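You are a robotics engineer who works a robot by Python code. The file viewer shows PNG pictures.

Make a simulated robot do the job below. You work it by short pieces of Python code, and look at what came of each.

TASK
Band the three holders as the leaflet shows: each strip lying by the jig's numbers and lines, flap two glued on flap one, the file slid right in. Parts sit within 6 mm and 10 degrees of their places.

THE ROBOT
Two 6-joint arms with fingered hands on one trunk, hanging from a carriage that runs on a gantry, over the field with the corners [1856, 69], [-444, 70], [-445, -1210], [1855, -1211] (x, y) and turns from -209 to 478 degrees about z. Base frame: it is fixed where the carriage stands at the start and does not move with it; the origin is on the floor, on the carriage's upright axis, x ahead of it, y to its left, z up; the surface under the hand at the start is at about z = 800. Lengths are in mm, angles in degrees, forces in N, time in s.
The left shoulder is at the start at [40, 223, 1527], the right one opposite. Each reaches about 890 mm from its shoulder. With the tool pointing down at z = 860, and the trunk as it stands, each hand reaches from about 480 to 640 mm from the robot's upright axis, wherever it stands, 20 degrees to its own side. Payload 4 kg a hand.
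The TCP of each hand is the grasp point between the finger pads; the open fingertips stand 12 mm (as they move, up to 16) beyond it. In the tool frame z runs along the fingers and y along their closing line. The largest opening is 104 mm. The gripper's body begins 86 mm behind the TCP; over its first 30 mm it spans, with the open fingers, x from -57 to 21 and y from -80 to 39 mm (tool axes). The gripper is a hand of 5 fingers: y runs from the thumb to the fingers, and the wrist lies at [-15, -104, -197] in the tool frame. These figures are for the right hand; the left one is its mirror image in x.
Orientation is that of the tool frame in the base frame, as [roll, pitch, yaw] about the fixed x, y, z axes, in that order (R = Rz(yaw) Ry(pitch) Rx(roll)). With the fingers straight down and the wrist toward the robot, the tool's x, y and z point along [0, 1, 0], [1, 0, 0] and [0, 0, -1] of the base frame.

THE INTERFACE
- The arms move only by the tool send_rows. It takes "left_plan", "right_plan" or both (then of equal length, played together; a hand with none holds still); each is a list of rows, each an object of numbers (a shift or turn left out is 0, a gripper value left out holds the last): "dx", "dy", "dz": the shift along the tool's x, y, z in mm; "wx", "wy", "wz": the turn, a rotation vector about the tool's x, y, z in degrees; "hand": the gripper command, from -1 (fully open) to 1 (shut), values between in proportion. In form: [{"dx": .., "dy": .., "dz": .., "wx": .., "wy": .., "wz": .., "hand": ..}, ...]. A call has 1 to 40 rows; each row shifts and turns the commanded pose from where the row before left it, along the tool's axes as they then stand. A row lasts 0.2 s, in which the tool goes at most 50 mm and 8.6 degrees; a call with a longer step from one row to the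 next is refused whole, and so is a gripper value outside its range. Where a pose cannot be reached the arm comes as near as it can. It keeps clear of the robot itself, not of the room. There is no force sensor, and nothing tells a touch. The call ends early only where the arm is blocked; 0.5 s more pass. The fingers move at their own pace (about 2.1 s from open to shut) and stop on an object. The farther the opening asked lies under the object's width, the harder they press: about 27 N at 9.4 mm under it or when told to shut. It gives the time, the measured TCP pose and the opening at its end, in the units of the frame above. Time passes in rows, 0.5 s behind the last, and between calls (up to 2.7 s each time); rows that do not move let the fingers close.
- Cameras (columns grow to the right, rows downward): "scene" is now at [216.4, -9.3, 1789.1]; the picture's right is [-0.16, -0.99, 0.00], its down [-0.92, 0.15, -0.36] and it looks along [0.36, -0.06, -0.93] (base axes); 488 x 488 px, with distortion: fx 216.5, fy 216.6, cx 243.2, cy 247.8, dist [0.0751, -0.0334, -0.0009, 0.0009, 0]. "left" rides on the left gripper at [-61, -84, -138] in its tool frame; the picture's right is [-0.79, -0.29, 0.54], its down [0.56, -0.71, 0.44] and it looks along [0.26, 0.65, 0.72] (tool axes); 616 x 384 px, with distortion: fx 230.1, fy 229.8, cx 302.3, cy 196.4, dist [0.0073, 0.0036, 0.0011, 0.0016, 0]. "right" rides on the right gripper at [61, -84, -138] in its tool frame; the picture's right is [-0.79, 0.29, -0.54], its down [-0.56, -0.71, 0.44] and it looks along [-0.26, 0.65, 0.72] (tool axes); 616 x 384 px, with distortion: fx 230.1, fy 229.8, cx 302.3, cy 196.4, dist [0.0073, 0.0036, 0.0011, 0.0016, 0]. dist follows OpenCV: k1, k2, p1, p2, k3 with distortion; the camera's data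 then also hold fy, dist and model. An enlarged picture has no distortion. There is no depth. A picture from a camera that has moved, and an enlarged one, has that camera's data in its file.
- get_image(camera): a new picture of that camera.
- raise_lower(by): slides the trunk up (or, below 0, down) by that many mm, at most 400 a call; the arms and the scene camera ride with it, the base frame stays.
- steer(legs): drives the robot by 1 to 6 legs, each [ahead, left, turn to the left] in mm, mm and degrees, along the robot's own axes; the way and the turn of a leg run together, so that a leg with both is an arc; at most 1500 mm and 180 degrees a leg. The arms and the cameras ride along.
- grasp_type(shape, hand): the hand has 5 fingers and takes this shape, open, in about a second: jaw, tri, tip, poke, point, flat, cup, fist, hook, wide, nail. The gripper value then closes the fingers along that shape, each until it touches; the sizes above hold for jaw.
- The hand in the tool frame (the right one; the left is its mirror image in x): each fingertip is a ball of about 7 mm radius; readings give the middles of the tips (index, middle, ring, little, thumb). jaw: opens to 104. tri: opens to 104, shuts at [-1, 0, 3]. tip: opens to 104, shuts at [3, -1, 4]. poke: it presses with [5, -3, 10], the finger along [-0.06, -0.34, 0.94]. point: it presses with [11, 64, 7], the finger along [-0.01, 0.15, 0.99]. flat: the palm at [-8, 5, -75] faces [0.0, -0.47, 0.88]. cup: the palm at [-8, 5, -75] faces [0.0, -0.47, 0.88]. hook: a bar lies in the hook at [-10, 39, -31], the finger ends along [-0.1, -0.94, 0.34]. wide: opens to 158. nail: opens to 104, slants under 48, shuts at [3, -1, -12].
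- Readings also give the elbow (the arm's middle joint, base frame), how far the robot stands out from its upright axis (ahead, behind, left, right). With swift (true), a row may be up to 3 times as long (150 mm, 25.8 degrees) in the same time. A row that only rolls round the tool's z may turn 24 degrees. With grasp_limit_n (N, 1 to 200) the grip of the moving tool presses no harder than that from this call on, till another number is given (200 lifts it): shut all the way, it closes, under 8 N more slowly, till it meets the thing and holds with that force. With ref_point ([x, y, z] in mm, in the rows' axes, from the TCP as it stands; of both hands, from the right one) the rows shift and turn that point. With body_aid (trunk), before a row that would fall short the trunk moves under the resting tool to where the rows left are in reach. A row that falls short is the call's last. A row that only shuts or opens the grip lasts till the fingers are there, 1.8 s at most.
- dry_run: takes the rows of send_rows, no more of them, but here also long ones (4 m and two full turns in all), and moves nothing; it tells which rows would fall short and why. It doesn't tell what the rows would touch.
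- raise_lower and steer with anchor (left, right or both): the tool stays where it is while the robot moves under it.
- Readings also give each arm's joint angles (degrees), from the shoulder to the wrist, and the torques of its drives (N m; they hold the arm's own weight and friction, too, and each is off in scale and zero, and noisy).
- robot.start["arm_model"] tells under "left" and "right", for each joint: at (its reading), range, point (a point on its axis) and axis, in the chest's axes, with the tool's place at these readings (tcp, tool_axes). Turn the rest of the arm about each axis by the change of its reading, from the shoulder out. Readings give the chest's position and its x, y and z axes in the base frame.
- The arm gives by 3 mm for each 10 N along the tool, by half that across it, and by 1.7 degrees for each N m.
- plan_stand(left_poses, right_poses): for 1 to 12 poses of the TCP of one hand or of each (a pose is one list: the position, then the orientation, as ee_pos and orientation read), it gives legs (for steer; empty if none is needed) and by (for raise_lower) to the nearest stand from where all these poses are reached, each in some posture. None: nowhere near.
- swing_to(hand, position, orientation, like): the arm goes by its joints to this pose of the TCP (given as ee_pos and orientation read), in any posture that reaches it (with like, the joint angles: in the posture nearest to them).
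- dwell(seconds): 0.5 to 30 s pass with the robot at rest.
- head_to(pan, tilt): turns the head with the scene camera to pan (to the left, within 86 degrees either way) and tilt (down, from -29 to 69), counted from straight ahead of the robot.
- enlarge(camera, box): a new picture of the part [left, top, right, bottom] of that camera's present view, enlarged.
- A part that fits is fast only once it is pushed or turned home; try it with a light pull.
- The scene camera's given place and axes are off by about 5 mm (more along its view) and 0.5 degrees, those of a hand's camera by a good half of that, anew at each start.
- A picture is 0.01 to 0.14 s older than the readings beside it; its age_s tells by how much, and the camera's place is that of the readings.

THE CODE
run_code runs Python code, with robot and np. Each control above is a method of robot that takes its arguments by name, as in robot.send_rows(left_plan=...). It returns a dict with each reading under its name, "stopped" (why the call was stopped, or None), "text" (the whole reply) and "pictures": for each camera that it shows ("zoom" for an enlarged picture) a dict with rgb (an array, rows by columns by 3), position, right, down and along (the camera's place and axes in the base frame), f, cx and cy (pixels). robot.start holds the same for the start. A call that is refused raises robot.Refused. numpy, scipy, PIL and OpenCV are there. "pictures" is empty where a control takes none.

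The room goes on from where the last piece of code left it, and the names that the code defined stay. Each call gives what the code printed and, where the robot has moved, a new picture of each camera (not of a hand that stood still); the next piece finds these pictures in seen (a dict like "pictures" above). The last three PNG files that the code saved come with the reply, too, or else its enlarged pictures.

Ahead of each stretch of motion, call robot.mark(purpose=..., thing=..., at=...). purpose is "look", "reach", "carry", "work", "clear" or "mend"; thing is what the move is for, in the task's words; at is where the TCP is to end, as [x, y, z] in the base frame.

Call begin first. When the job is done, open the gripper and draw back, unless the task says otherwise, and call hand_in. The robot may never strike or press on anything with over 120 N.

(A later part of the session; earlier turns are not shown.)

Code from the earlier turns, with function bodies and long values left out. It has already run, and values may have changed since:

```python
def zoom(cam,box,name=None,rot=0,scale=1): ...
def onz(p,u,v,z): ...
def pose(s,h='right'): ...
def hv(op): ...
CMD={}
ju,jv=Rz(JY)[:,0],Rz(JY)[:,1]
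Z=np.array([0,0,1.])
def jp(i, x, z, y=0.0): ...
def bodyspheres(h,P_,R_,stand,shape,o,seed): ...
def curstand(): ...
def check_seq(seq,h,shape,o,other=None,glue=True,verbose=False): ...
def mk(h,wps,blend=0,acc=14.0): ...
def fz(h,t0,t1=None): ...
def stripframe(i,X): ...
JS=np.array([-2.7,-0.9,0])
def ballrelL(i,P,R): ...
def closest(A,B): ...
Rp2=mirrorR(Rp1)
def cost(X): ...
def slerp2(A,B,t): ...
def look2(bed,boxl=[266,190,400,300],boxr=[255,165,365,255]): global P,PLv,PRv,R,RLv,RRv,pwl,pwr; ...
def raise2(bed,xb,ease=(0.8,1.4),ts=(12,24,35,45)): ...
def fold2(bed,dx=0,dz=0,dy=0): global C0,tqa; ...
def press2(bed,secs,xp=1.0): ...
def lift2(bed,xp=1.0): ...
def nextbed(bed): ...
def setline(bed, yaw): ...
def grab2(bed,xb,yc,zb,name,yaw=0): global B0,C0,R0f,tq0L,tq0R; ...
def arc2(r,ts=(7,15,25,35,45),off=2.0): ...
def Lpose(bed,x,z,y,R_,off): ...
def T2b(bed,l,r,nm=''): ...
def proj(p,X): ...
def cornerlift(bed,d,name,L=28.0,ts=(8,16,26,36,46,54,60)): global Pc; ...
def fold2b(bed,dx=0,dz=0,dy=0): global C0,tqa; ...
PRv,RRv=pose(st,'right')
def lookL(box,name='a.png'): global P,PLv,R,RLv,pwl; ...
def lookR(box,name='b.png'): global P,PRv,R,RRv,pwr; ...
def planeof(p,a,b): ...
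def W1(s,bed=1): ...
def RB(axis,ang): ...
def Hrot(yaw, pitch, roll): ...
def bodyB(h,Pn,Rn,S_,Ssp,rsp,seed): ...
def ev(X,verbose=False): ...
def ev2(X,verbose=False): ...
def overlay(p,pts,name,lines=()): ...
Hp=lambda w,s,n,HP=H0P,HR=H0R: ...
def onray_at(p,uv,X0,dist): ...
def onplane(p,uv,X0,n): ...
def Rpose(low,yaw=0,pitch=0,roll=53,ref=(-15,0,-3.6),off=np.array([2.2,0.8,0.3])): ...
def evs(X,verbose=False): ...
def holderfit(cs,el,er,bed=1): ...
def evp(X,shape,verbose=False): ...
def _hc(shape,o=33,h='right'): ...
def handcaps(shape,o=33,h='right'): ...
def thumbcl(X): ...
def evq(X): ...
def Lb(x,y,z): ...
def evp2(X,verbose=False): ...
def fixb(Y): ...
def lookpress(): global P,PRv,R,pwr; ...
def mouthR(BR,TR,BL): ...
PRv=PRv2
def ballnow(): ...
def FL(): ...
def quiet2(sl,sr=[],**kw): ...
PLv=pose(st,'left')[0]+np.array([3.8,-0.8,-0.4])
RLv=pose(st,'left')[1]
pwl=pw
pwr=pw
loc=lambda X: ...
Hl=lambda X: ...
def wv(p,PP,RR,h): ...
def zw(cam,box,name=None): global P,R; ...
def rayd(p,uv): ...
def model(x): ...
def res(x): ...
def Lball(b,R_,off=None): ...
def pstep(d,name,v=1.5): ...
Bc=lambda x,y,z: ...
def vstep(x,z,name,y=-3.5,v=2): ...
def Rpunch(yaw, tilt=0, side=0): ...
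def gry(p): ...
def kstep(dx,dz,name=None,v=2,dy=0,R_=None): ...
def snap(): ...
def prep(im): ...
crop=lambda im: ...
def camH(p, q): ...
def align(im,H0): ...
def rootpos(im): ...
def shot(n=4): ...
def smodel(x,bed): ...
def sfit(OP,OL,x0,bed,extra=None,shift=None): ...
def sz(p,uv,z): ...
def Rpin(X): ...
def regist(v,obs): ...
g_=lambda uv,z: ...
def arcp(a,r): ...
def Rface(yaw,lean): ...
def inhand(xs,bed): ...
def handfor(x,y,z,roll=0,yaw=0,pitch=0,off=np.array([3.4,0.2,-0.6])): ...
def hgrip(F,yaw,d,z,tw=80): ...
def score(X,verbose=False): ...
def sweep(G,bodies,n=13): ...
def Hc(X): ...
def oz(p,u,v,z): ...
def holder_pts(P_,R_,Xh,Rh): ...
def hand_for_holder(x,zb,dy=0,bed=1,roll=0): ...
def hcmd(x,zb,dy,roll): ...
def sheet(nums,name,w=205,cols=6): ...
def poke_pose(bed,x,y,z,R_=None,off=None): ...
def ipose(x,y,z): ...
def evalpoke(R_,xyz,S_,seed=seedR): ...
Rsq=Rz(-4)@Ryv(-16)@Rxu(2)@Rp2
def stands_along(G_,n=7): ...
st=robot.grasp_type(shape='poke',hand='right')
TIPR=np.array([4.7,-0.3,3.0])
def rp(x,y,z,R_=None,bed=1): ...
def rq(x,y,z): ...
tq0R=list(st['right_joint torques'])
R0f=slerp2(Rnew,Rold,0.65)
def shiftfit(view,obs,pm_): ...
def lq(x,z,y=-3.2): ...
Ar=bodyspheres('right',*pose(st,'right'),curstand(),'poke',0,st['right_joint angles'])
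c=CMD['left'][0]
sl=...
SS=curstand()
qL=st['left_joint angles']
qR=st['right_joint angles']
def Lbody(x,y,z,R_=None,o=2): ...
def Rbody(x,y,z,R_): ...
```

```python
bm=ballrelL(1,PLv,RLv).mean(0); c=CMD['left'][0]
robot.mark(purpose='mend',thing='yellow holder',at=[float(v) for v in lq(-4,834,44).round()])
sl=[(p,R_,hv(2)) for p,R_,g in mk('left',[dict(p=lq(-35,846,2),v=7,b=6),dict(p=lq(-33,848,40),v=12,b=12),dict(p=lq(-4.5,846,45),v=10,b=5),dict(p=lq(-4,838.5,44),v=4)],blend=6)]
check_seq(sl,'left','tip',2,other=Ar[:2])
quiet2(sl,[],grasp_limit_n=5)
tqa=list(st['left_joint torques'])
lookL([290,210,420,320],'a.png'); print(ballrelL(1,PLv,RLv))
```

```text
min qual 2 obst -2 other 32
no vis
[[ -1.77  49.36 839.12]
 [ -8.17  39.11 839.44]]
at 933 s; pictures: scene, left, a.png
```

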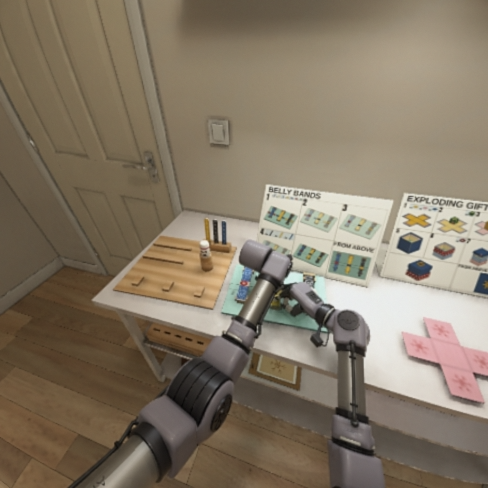

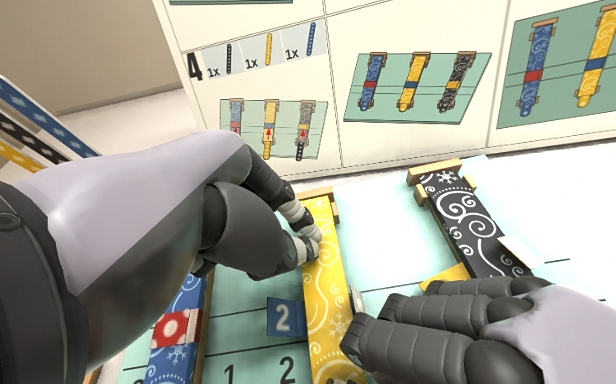

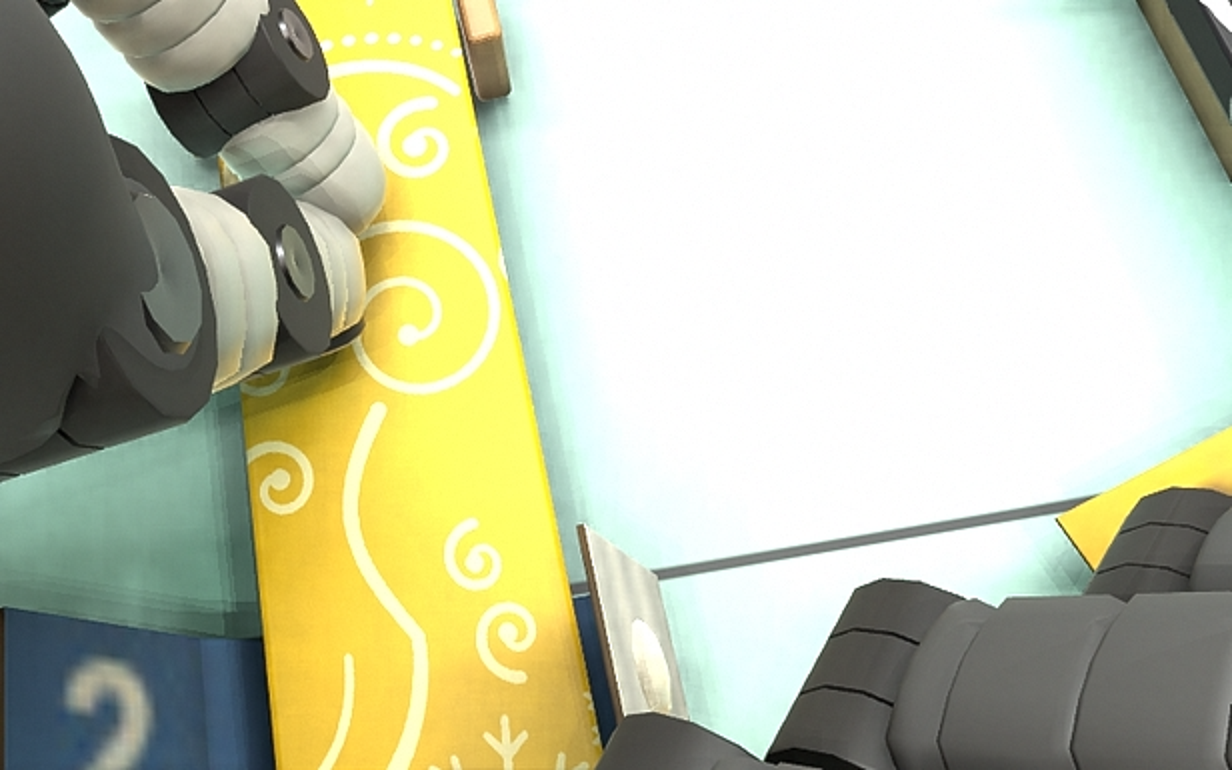

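```python
c=CMD['left'][0]
quiet2([(p,R_,hv(2)) for p,R_,g in mk('left',[dict(p=c+ju*3.5-Z*1.2,v=2.5),dict(p=c+ju*3.7-Z*6.3,v=2)],blend=1)],[],grasp_limit_n=6)
print(FL(),np.array(st['left_ee_pos'])-CMD['left'][0])
offR=np.array([1.0,-0.3,0.3])
robot.mark(purpose='mend',thing='flap one of the blue strip',at=[float(v) for v in rp(21.5,-1.5,828.5).round()])
c=CMD['right'][0]
Rm_=slerp2(Rp2,Rsq,0.6)
sr=mk('right',[dict(p=c+Z*13+ju*2,v=6,b=5),dict(p=rp(34,-30,846,Rm_),R=Rm_,v=11,b=10),dict(p=rp(35,-2,836),R=Rsq,v=9,b=6),dict(p=rp(33,-1.5,823.8),v=5)],blend=5)
Al=bodyspheres('left',*pose(st,'left'),curstand(),'tip',2,st['left_joint angles'])
check_seq(sr,'right','poke',0,other=Al[:2])
quiet2([],sr)
lookL([290,260,420,370],'a.png'); lookR([245,170,345,260],'b.png')
cur=stripframe(1,PRv+RRv@np.array(st['right_fingertips'][0])); print('idx',cur,FL())
```

```text
[ 2.8  4.4 -9.5] [-1.78  3.11  6.94]
min qual 9 obst -8 other 31
vis [352.58  90.54 841.2 ] [-176.5    21.03 -161.96] n 1 rms 0.00 read [348.42  91.17 840.87] vis-cmd [3.21 3.15 7.13]
vis [398.74  50.54 827.17] [ 147.44   -3.86 -130.89] n 3 rms 0.02 read [396.38  49.08 826.07] vis-cmd [0.96 0.68 1.3 ]
idx [ 33.02  -0.2  826.12] [ 1.7  2.4 -8.4]
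at 938 s; pictures: scene, right, a.png, b.png
```

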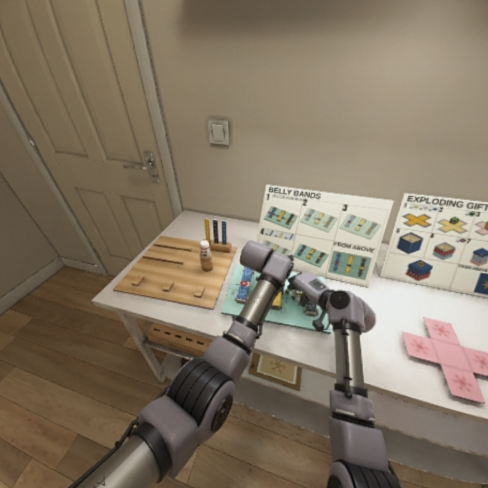

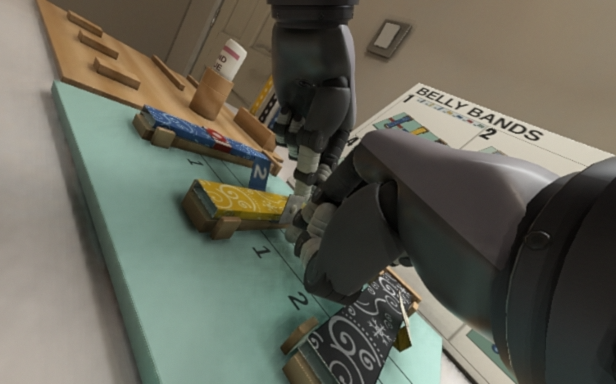

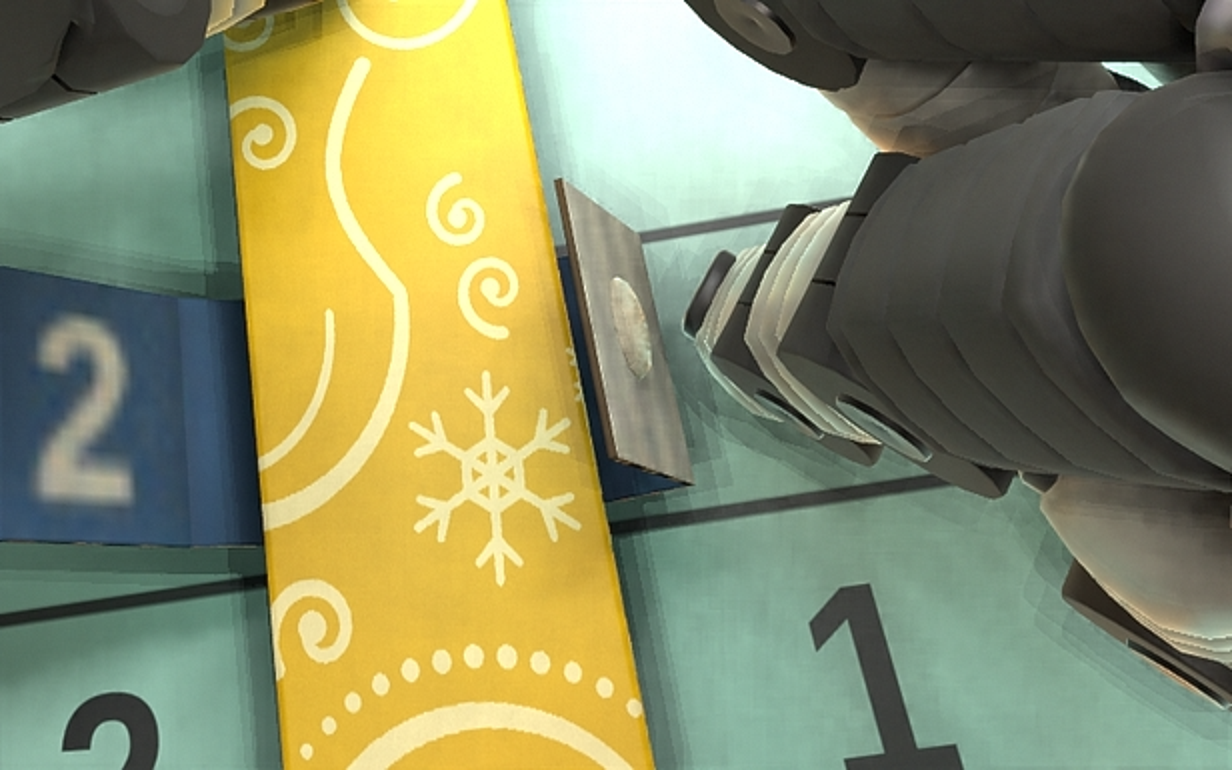

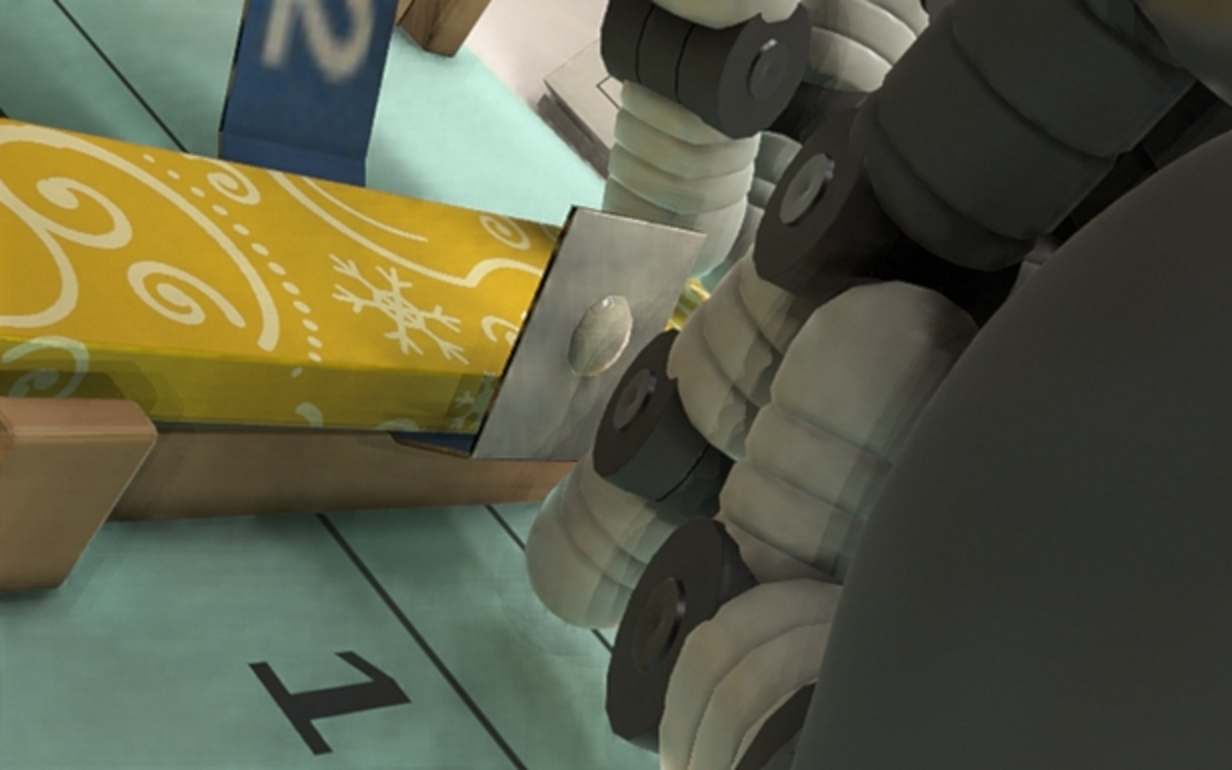

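```python
for nm,l,r in [('Bf',(693,484),(473,456)),('Tf',(612,457),(572,207)),('Tr',(558,179),(705,234)),('B2f',(211,545),(221,130)),('B2r',(177,297),(366,160))]: T2b(1,l,r,nm)
for uv in [(222,40),(284,768),(507,0),(655,768)]: print(stripframe(1,onz(pwl,uv[0]/2,uv[1]/2,829.8)).round(1))
```

```text
Bf [ 22.8 -11.7 827.6] [0.1, 0.1]
Tf [ 16.3 -11.3 850.3] [0.0, 0.0]
Tr [ 16.9   9.7 850.2] [0.15, 0.15]
B2f [-20.9 -11.5 830.1] [0.68, 0.68]
B2r [-21.9  10.1 829.5] [0.04, 0.04]
[-14.8  34.5 829.8]
[-15.8 -27.7 829.8]
[ 15.6  33.2 829.8]
[ 14.4 -30.9 829.8]
at 938 s; pictures: none, as the robot has not moved
```

```python
c=CMD['right'][0]; tq0R=list(st['right_joint torques'])
quiet2([],mk('right',[dict(p=rq(30,-0.8,825.2),v=2.2),dict(p=rq(27.3,-0.8,826.8),v=1.8),dict(p=rq(24.6,-0.8,828),v=1.6),dict(p=rq(21.6,-0.8,828.2),v=1.3)],blend=1))
lookL([290,260,420,370],'a.png'); lookR([245,170,345,260],'b.png')
cur=stripframe(1,PRv+RRv@np.array(st['right_fingertips'][0])); print('idx',cur,FL(),np.array(st['right_joint torques'])-tq0R)
```

```text
vis [352.78  90.49 841.19] [-176.5    21.01 -161.96] n 1 rms 0.00 read [348.58  91.26 840.87] vis-cmd [3.4  3.1  7.13]
vis [387.95  49.34 828.16] [ 147.38   -3.87 -130.78] n 3 rms 0.03 read [385.16  49.59 828.12] vis-cmd [1.47 1.15 0.21]
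idx [ 22.31  -1.65 826.16] [ 2.3  2.9 -8.6] [-0.8  -1.77  0.02 -1.06  0.41 -0.23  0.07]
at 940 s; pictures: scene, right, a.png, b.png
```

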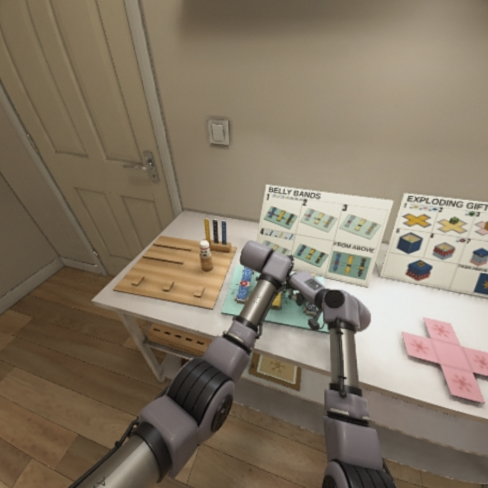

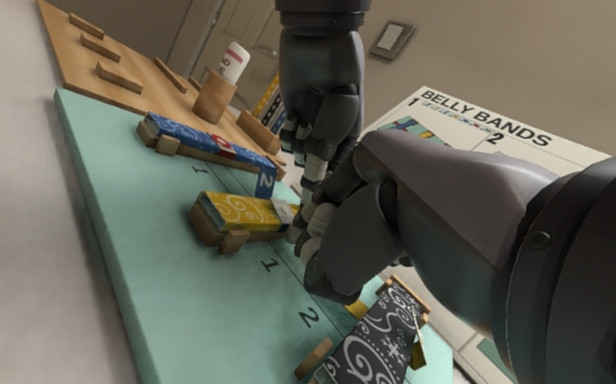

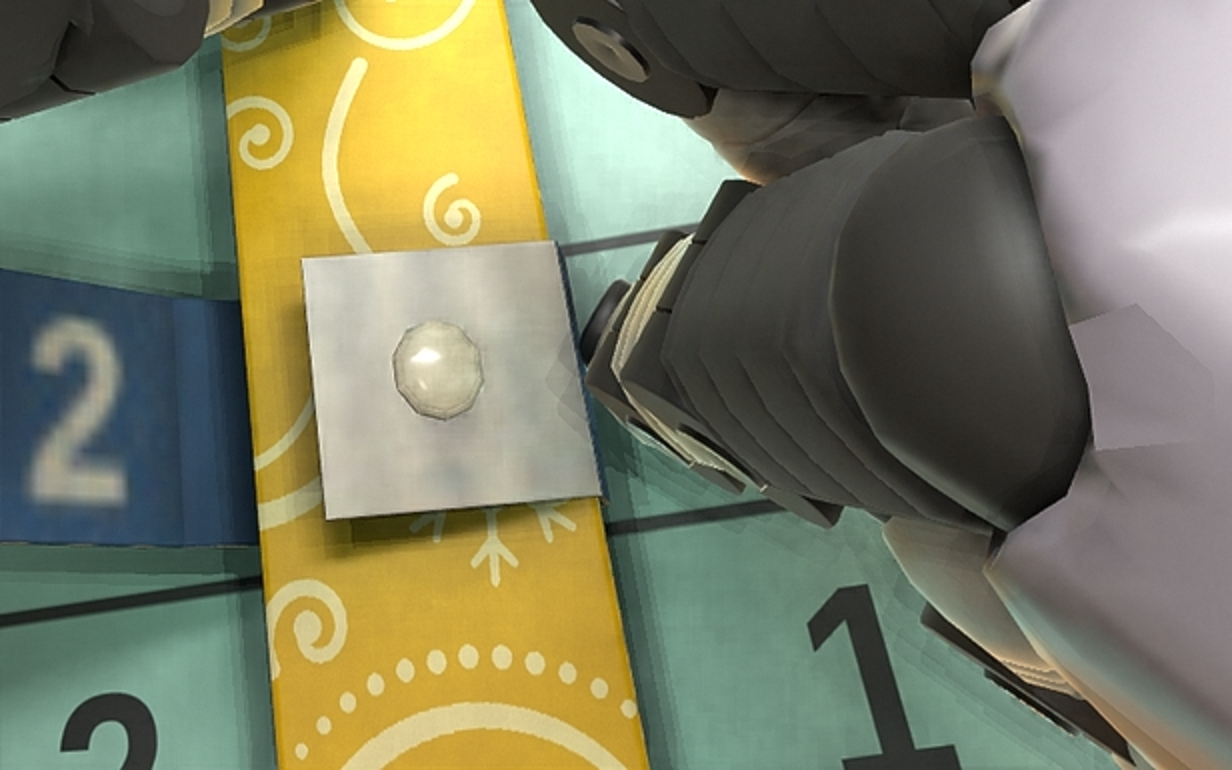

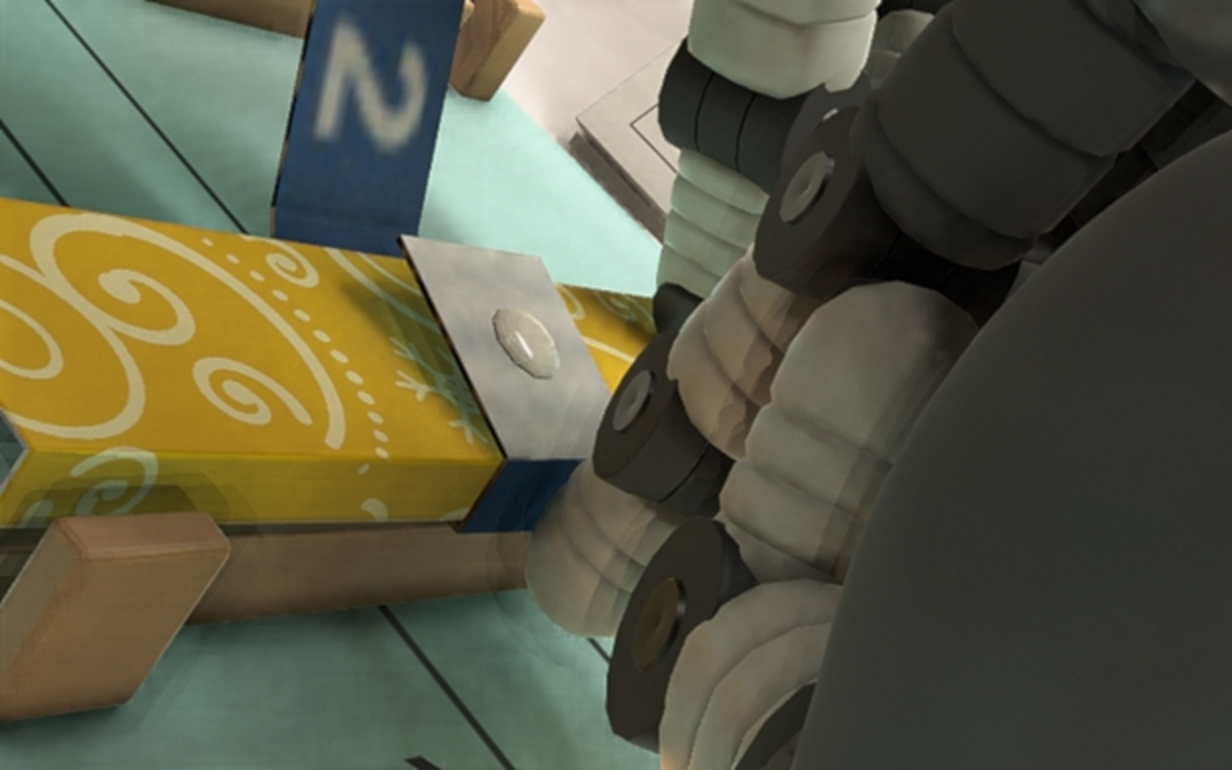

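```python
offL=np.array([3.6,1.4,0.4]); MIDS=np.array([-2.1,-0.5,2.9])
def lp(x,y,z,bed=1,R_=None):
    R_=R0f if R_ is None else R_
    return W1([x,y,z],bed)-R_@MIDS-offL
robot.mark(purpose='work',thing='flap two of the blue strip',at=[float(v) for v in lp(-1,-1,838).round()])
c=CMD['left'][0]
sl=[(p,R_,hv(2)) for p,R_,g in mk('left',[dict(p=lp(-5,45,847),v=5,b=4),dict(p=lp(-48,38,847),v=14,b=14),dict(p=lp(-50,-1,842),v=12,b=8),dict(p=lp(-32,-1.5,842),v=5),dict(p=lp(-21,-1.5,843.2),v=3)],blend=4)]
Ar=bodyspheres('right',*pose(st,'right'),curstand(),'poke',0,st['right_joint angles'])
check_seq(sl,'left','tip',2,other=Ar[:2]); print(len(sl))
quiet2(sl,[],grasp_limit_n=5)
tqa=list(st['left_joint torques']); print(tqa,np.array(st['right_joint torques'])-tq0R)
lookL([290,190,400,280],'a.png'); print(ballrelL(1,PLv,RLv)); lookR([245,170,345,260],'b.png')
```

```text
min qual 1 obst -4 other 22
18
[20.55, -4.01, 0.01, 7.67, -0.83, 0.76, -0.09] [ 0.86 -1.48  0.32 -0.49  0.32 -0.07  0.03]
vis [337.98  41.42 845.32] [-176.22   20.84 -161.96] n 4 rms 0.07 read [334.1   42.55 845.52] vis-cmd [3.79 1.46 0.59]
[[-16.76   2.62 843.62]
 [-23.88  -5.12 842.15]]
vis [387.34  47.78 827.84] [ 147.35   -3.82 -130.78] n 3 rms 0.05 read [384.22  49.   826.27] vis-cmd [ 0.87 -0.41 -0.11]
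at 947 s; pictures: scene, left, a.png, b.png
```

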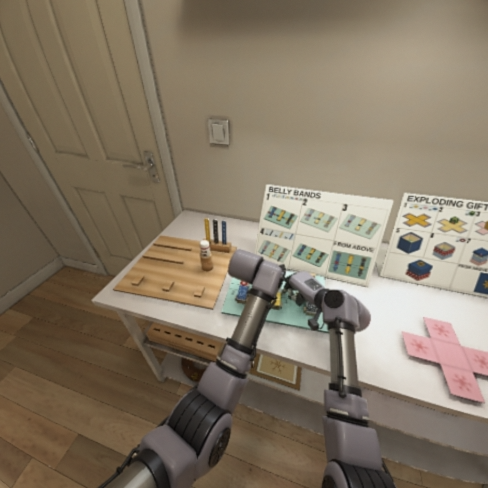

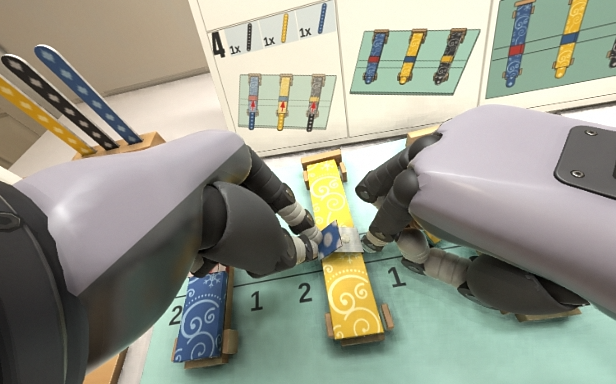

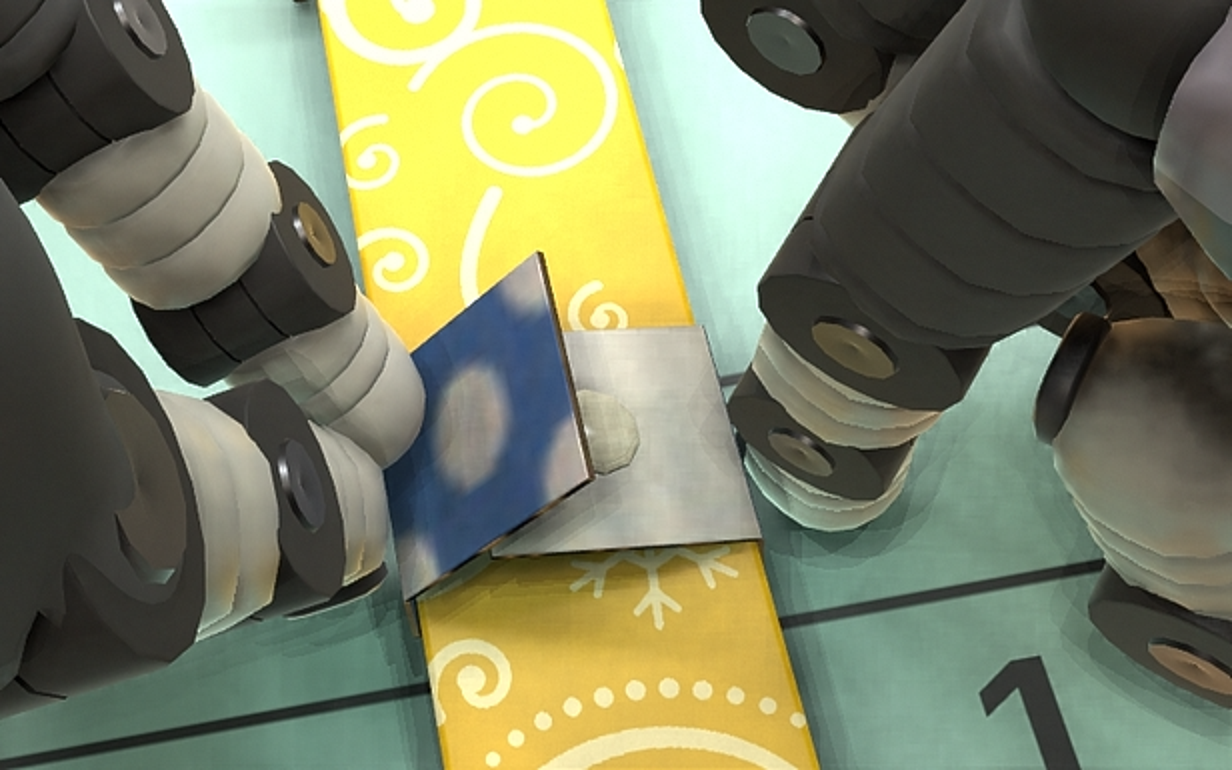

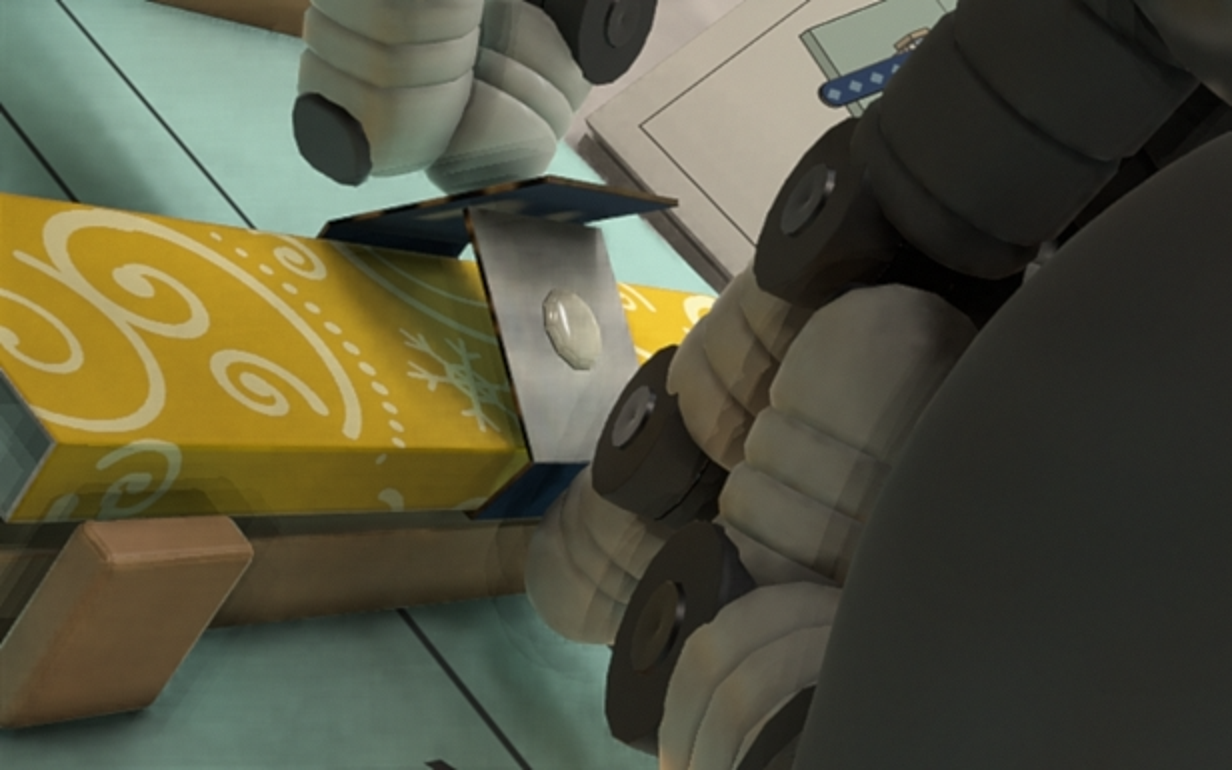

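```python
for nm,l,r in [('Bf',(760,541),(530,463)),('Tf',(493,556),(468,209)),('Ef',(592,478),(547,177)),('Er',(540,252),(678,203)),('B2f',(406,601),(329,222))]: T2b(1,l,r,nm)
print(stripframe(1,onz(pwr,476/2,518/2,822.4)).round(1))
for uv in [(318,0),(441,768),(606,0),(820,768)]: print(stripframe(1,onz(pwl,uv[0]/2,uv[1]/2,829.8)).round(1))
cur=stripframe(1,PRv+RRv@np.array(st['right_fingertips'][0])); print('idx',cur)
```

```text
Bf [ 14.2 -10.9 830.4] [0.69, 0.69]
Tf [ -7.4 -11.6 842.3] [1.92, 1.92]
Ef [  0.2 -11.6 850.9] [0.24, 0.24]
Er [  0.3   9.4 850.9] [0.06, 0.06]
B2f [-17.5 -11.4 831.9] [0.02, 0.02]
[ 13.1  -9.5 822.4]
[-16.6  57.5 829.8]
[-17.1 -25.5 829.8]
[ 13.5  49.2 829.8]
[ 13.5 -30.7 829.8]
idx [ 21.11  -0.97 825.41]
at 947 s; pictures: none, as the robot has not moved
```

```python
bm=ballrelL(1,PLv,RLv).mean(0); c=CMD['left'][0]
sl=[(p,R_,hv(2)) for p,R_,g in mk('left',[dict(p=lq(-12,843.5,-1.5),v=2.6),dict(p=lq(-4,843.2,-1.2),v=2.3)],blend=2)]
quiet2(sl,[],grasp_limit_n=5)
print(FL(),np.array(st['right_joint torques'])-tq0R)
lookL([280,200,380,290],'a.png'); print(ballrelL(1,PLv,RLv)); lookR([250,180,330,255],'b.png')
```

```text
[0.3 0.5 0.1] [ 0.04 -0.31  0.46 -0.5   0.06 -0.03  0.  ]
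vis [353.88  43.55 846.23] [-176.2    20.86 -161.81] n 3 rms 0.03 read [350.01  44.01 846.62] vis-cmd [3.46 2.   1.18]
[[ -0.73   3.26 844.53]
 [ -7.83  -4.5  843.06]]
vis [387.17  48.08 827.69] [ 147.33   -3.83 -130.77] n 3 rms 0.02 read [384.27  49.13 826.27] vis-cmd [ 0.7  -0.1  -0.26]
at 949 s; pictures: scene, left, a.png, b.png
```

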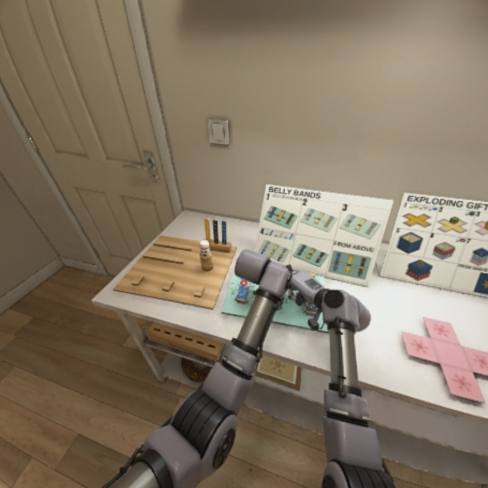

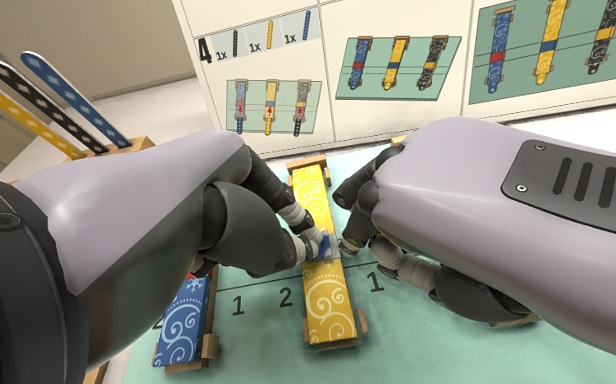

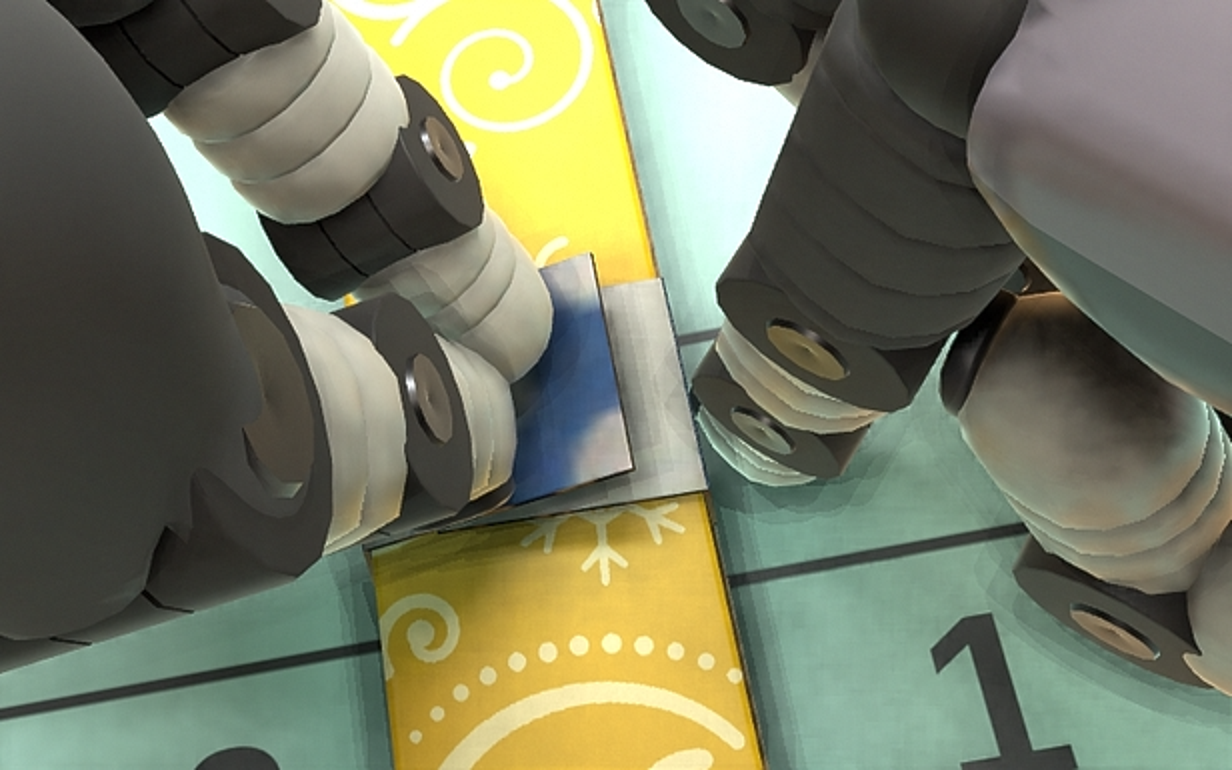

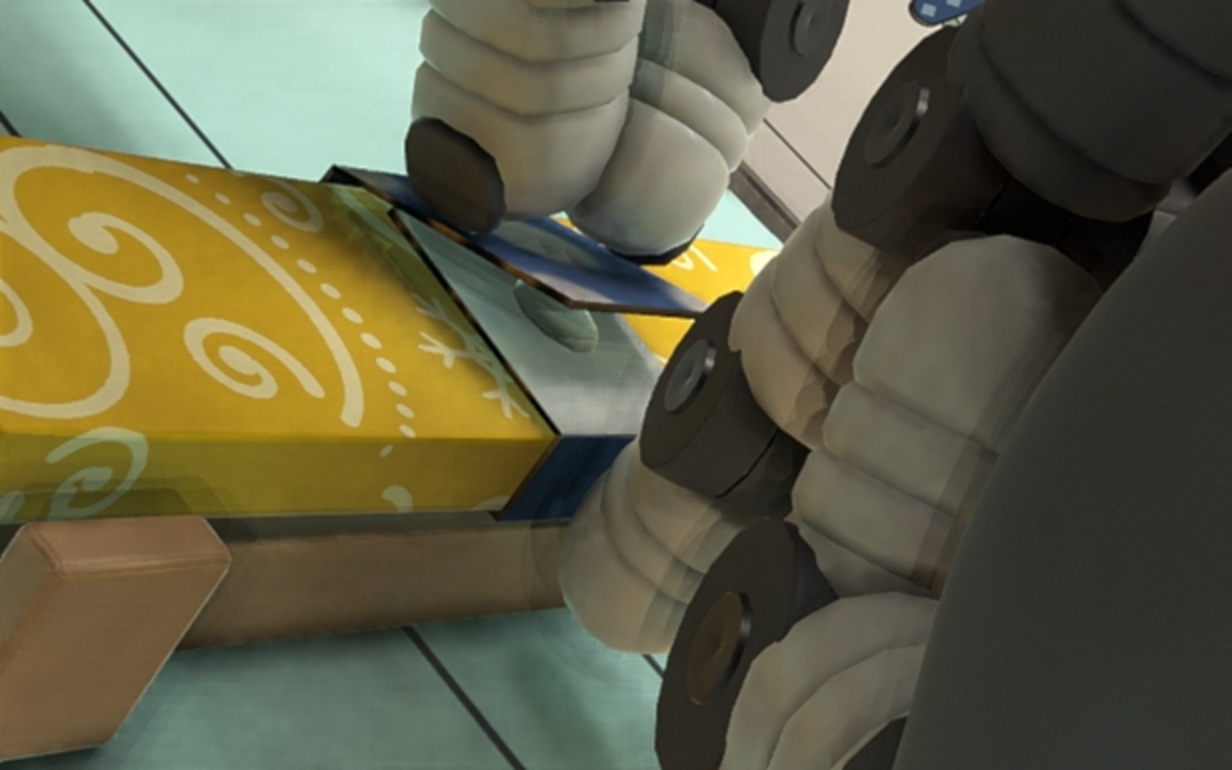

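```python
bm=ballrelL(1,PLv,RLv).mean(0); c=CMD['left'][0]
sl=[(p,R_,hv(2)) for p,R_,g in mk('left',[dict(p=lq(0,843.2,-1.0),v=2),dict(p=lq(0.3,839.5,-0.7),v=1.6),dict(p=lq(0.0,831,0.3),v=1.6)],blend=1)]
quiet2(sl,[],grasp_limit_n=6)
print(FL(),np.array(st['left_ee_pos'])-CMD['left'][0],np.array(st['right_joint torques'])-tq0R,st['clock'])
lookL([280,200,380,290],'a.png'); print(ballrelL(1,PLv,RLv)); lookR([250,180,330,255],'b.png')
```

```text
[  2.6   8.9 -19.2] [-2.    4.13 12.35] [ 0.83 -1.37  0.1  -0.4   0.29  0.    0.  ] 950.9
vis [357.5   46.73 843.49] [-176.52   20.94 -161.84] n 3 rms 0.03 read [354.33  46.42 844.1 ] vis-cmd [ 2.9   3.86 11.24]
[[  2.62   6.07 841.28]
 [ -3.55  -4.35 840.06]]
vis [387.15  48.89 827.4 ] [ 147.39   -3.94 -130.68] n 3 rms 0.03 read [383.97  47.81 826.79] vis-cmd [ 0.68  0.7  -0.55]
at 951 s; pictures: scene, left, a.png, b.png
```

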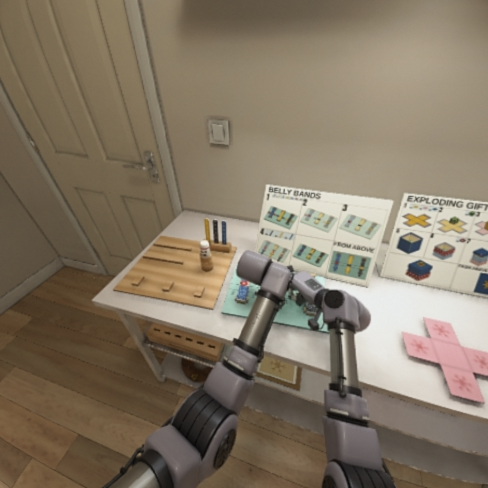

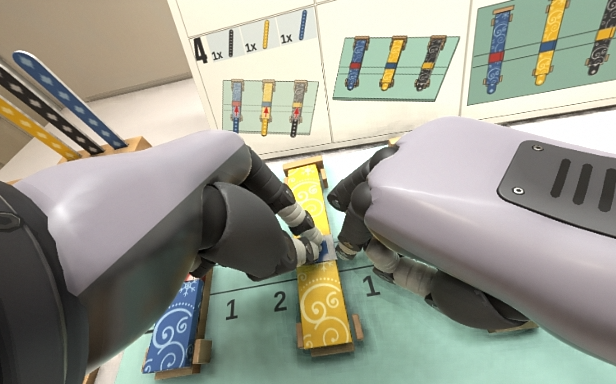

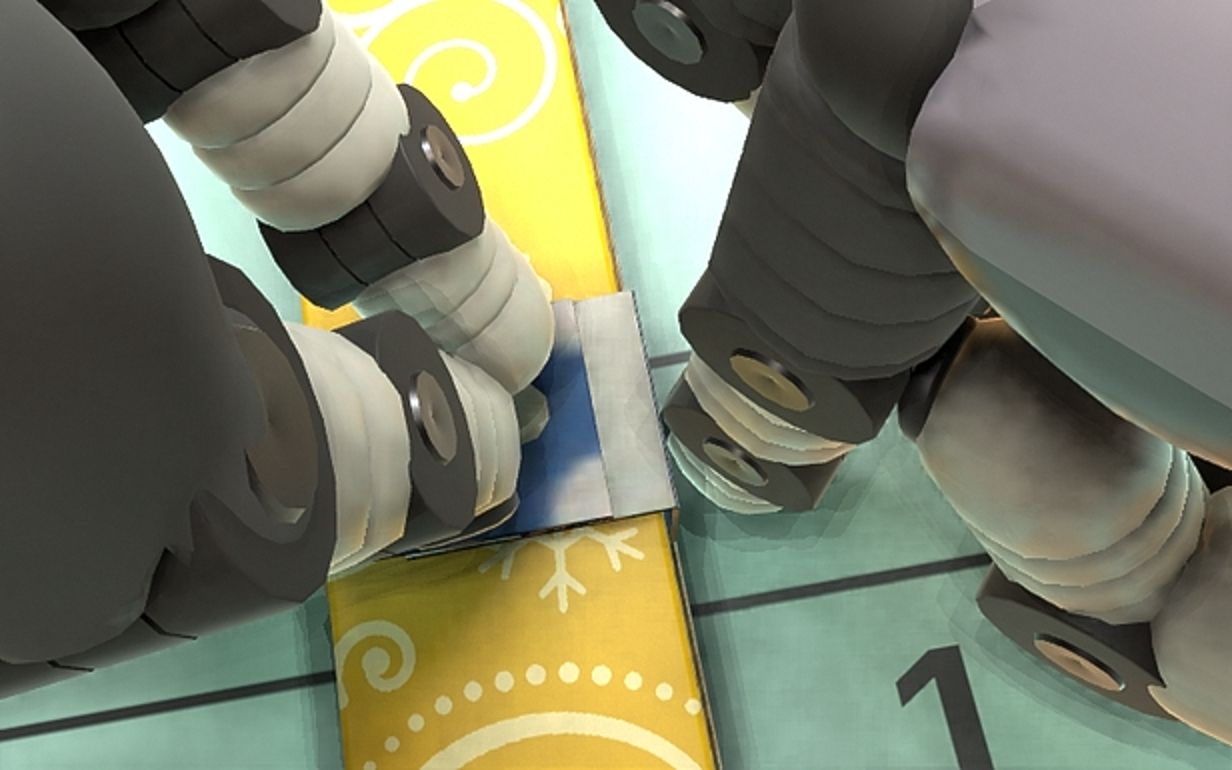

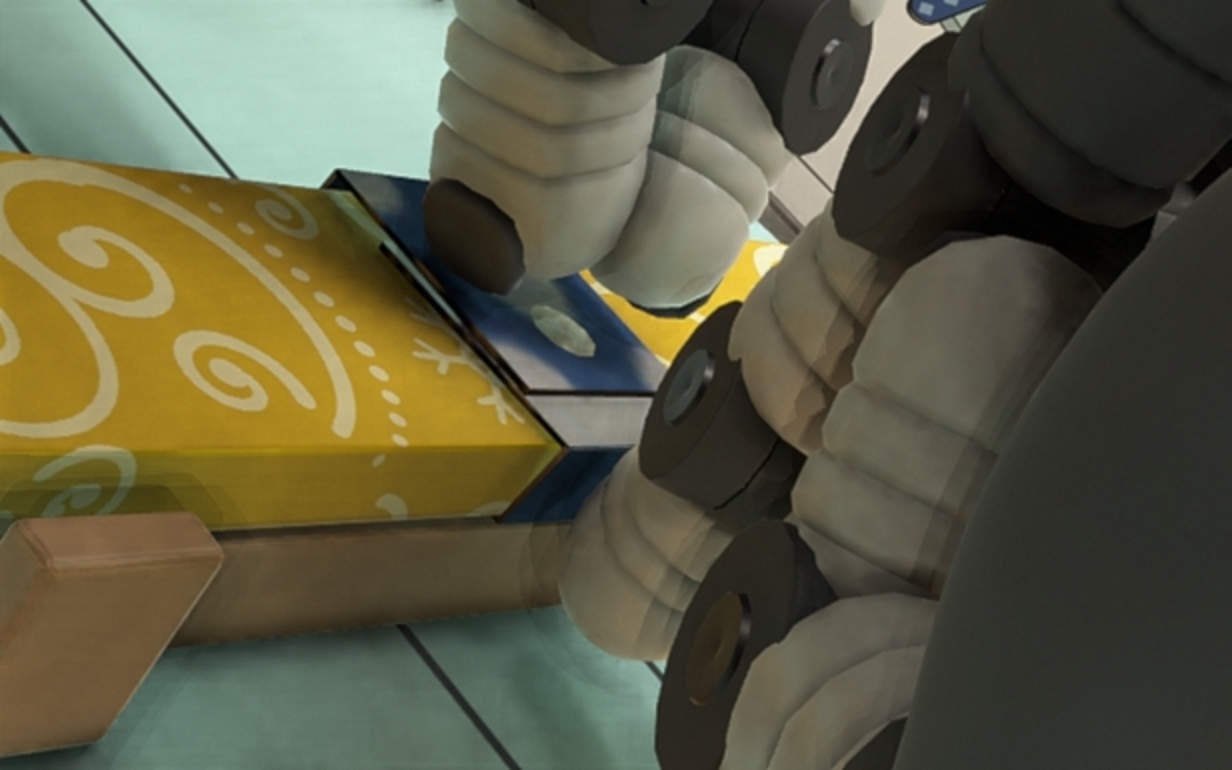

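```python
c=CMD['left'][0]+Z*3.8-jv*0.5
quiet2([(c-Z*2,R0f,hv(2))]+[(c,R0f,hv(2))]*29,[],grasp_limit_n=6)
print(FL(),np.array(st['left_ee_pos'])-CMD['left'][0],st['clock'])
z_=zoom('right',[250,180,330,255],'b.png',scale=2)
```

```text
[ 1.2  3.3 -9.8] [-0.55  2.82  8.15] 957.3
at 957 s; pictures: scene, b.png
```

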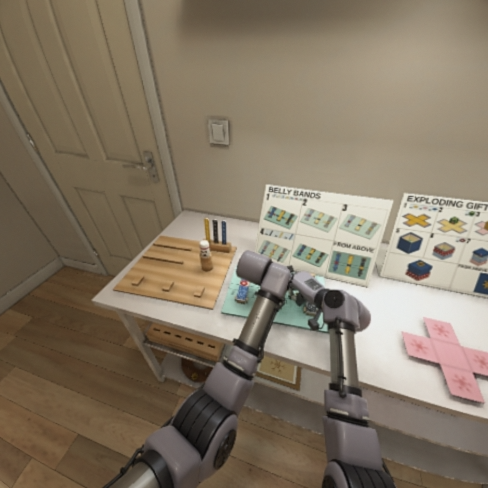

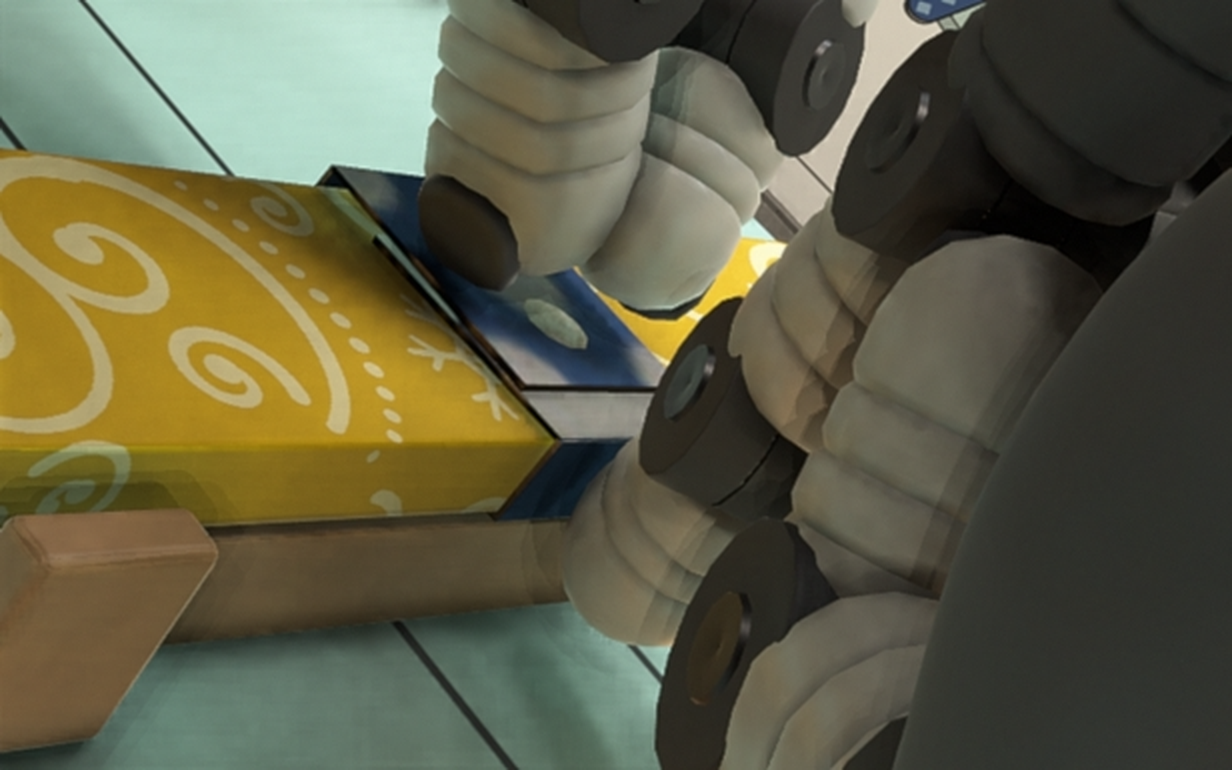

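```python
c=CMD['left'][0]
quiet2([(p,R_,hv(2)) for p,R_,g in mk('left',[dict(p=c+Z*8+jv*0.3,v=2.5),dict(p=c+Z*14+jv*0.3-ju*1,v=2.5)])],[],grasp_limit_n=6)
print(FL(),st['clock'])
lookL([280,200,380,290],'a.png'); print(ballrelL(1,PLv,RLv)); z_=zoom('right',[250,180,330,255],'b.png',scale=2)
```

```text
[ 0.3  1.4 -0.5] 959.6
vis [356.93  44.87 850.17] [-176.19   20.82 -161.78] n 3 rms 0.02 read [352.18  46.45 849.72] vis-cmd [3.3  2.28 0.12]
[[  1.57   5.36 848.9 ]
 [ -4.53  -4.53 847.79]]
at 960 s; pictures: scene, left, a.png, b.png
```

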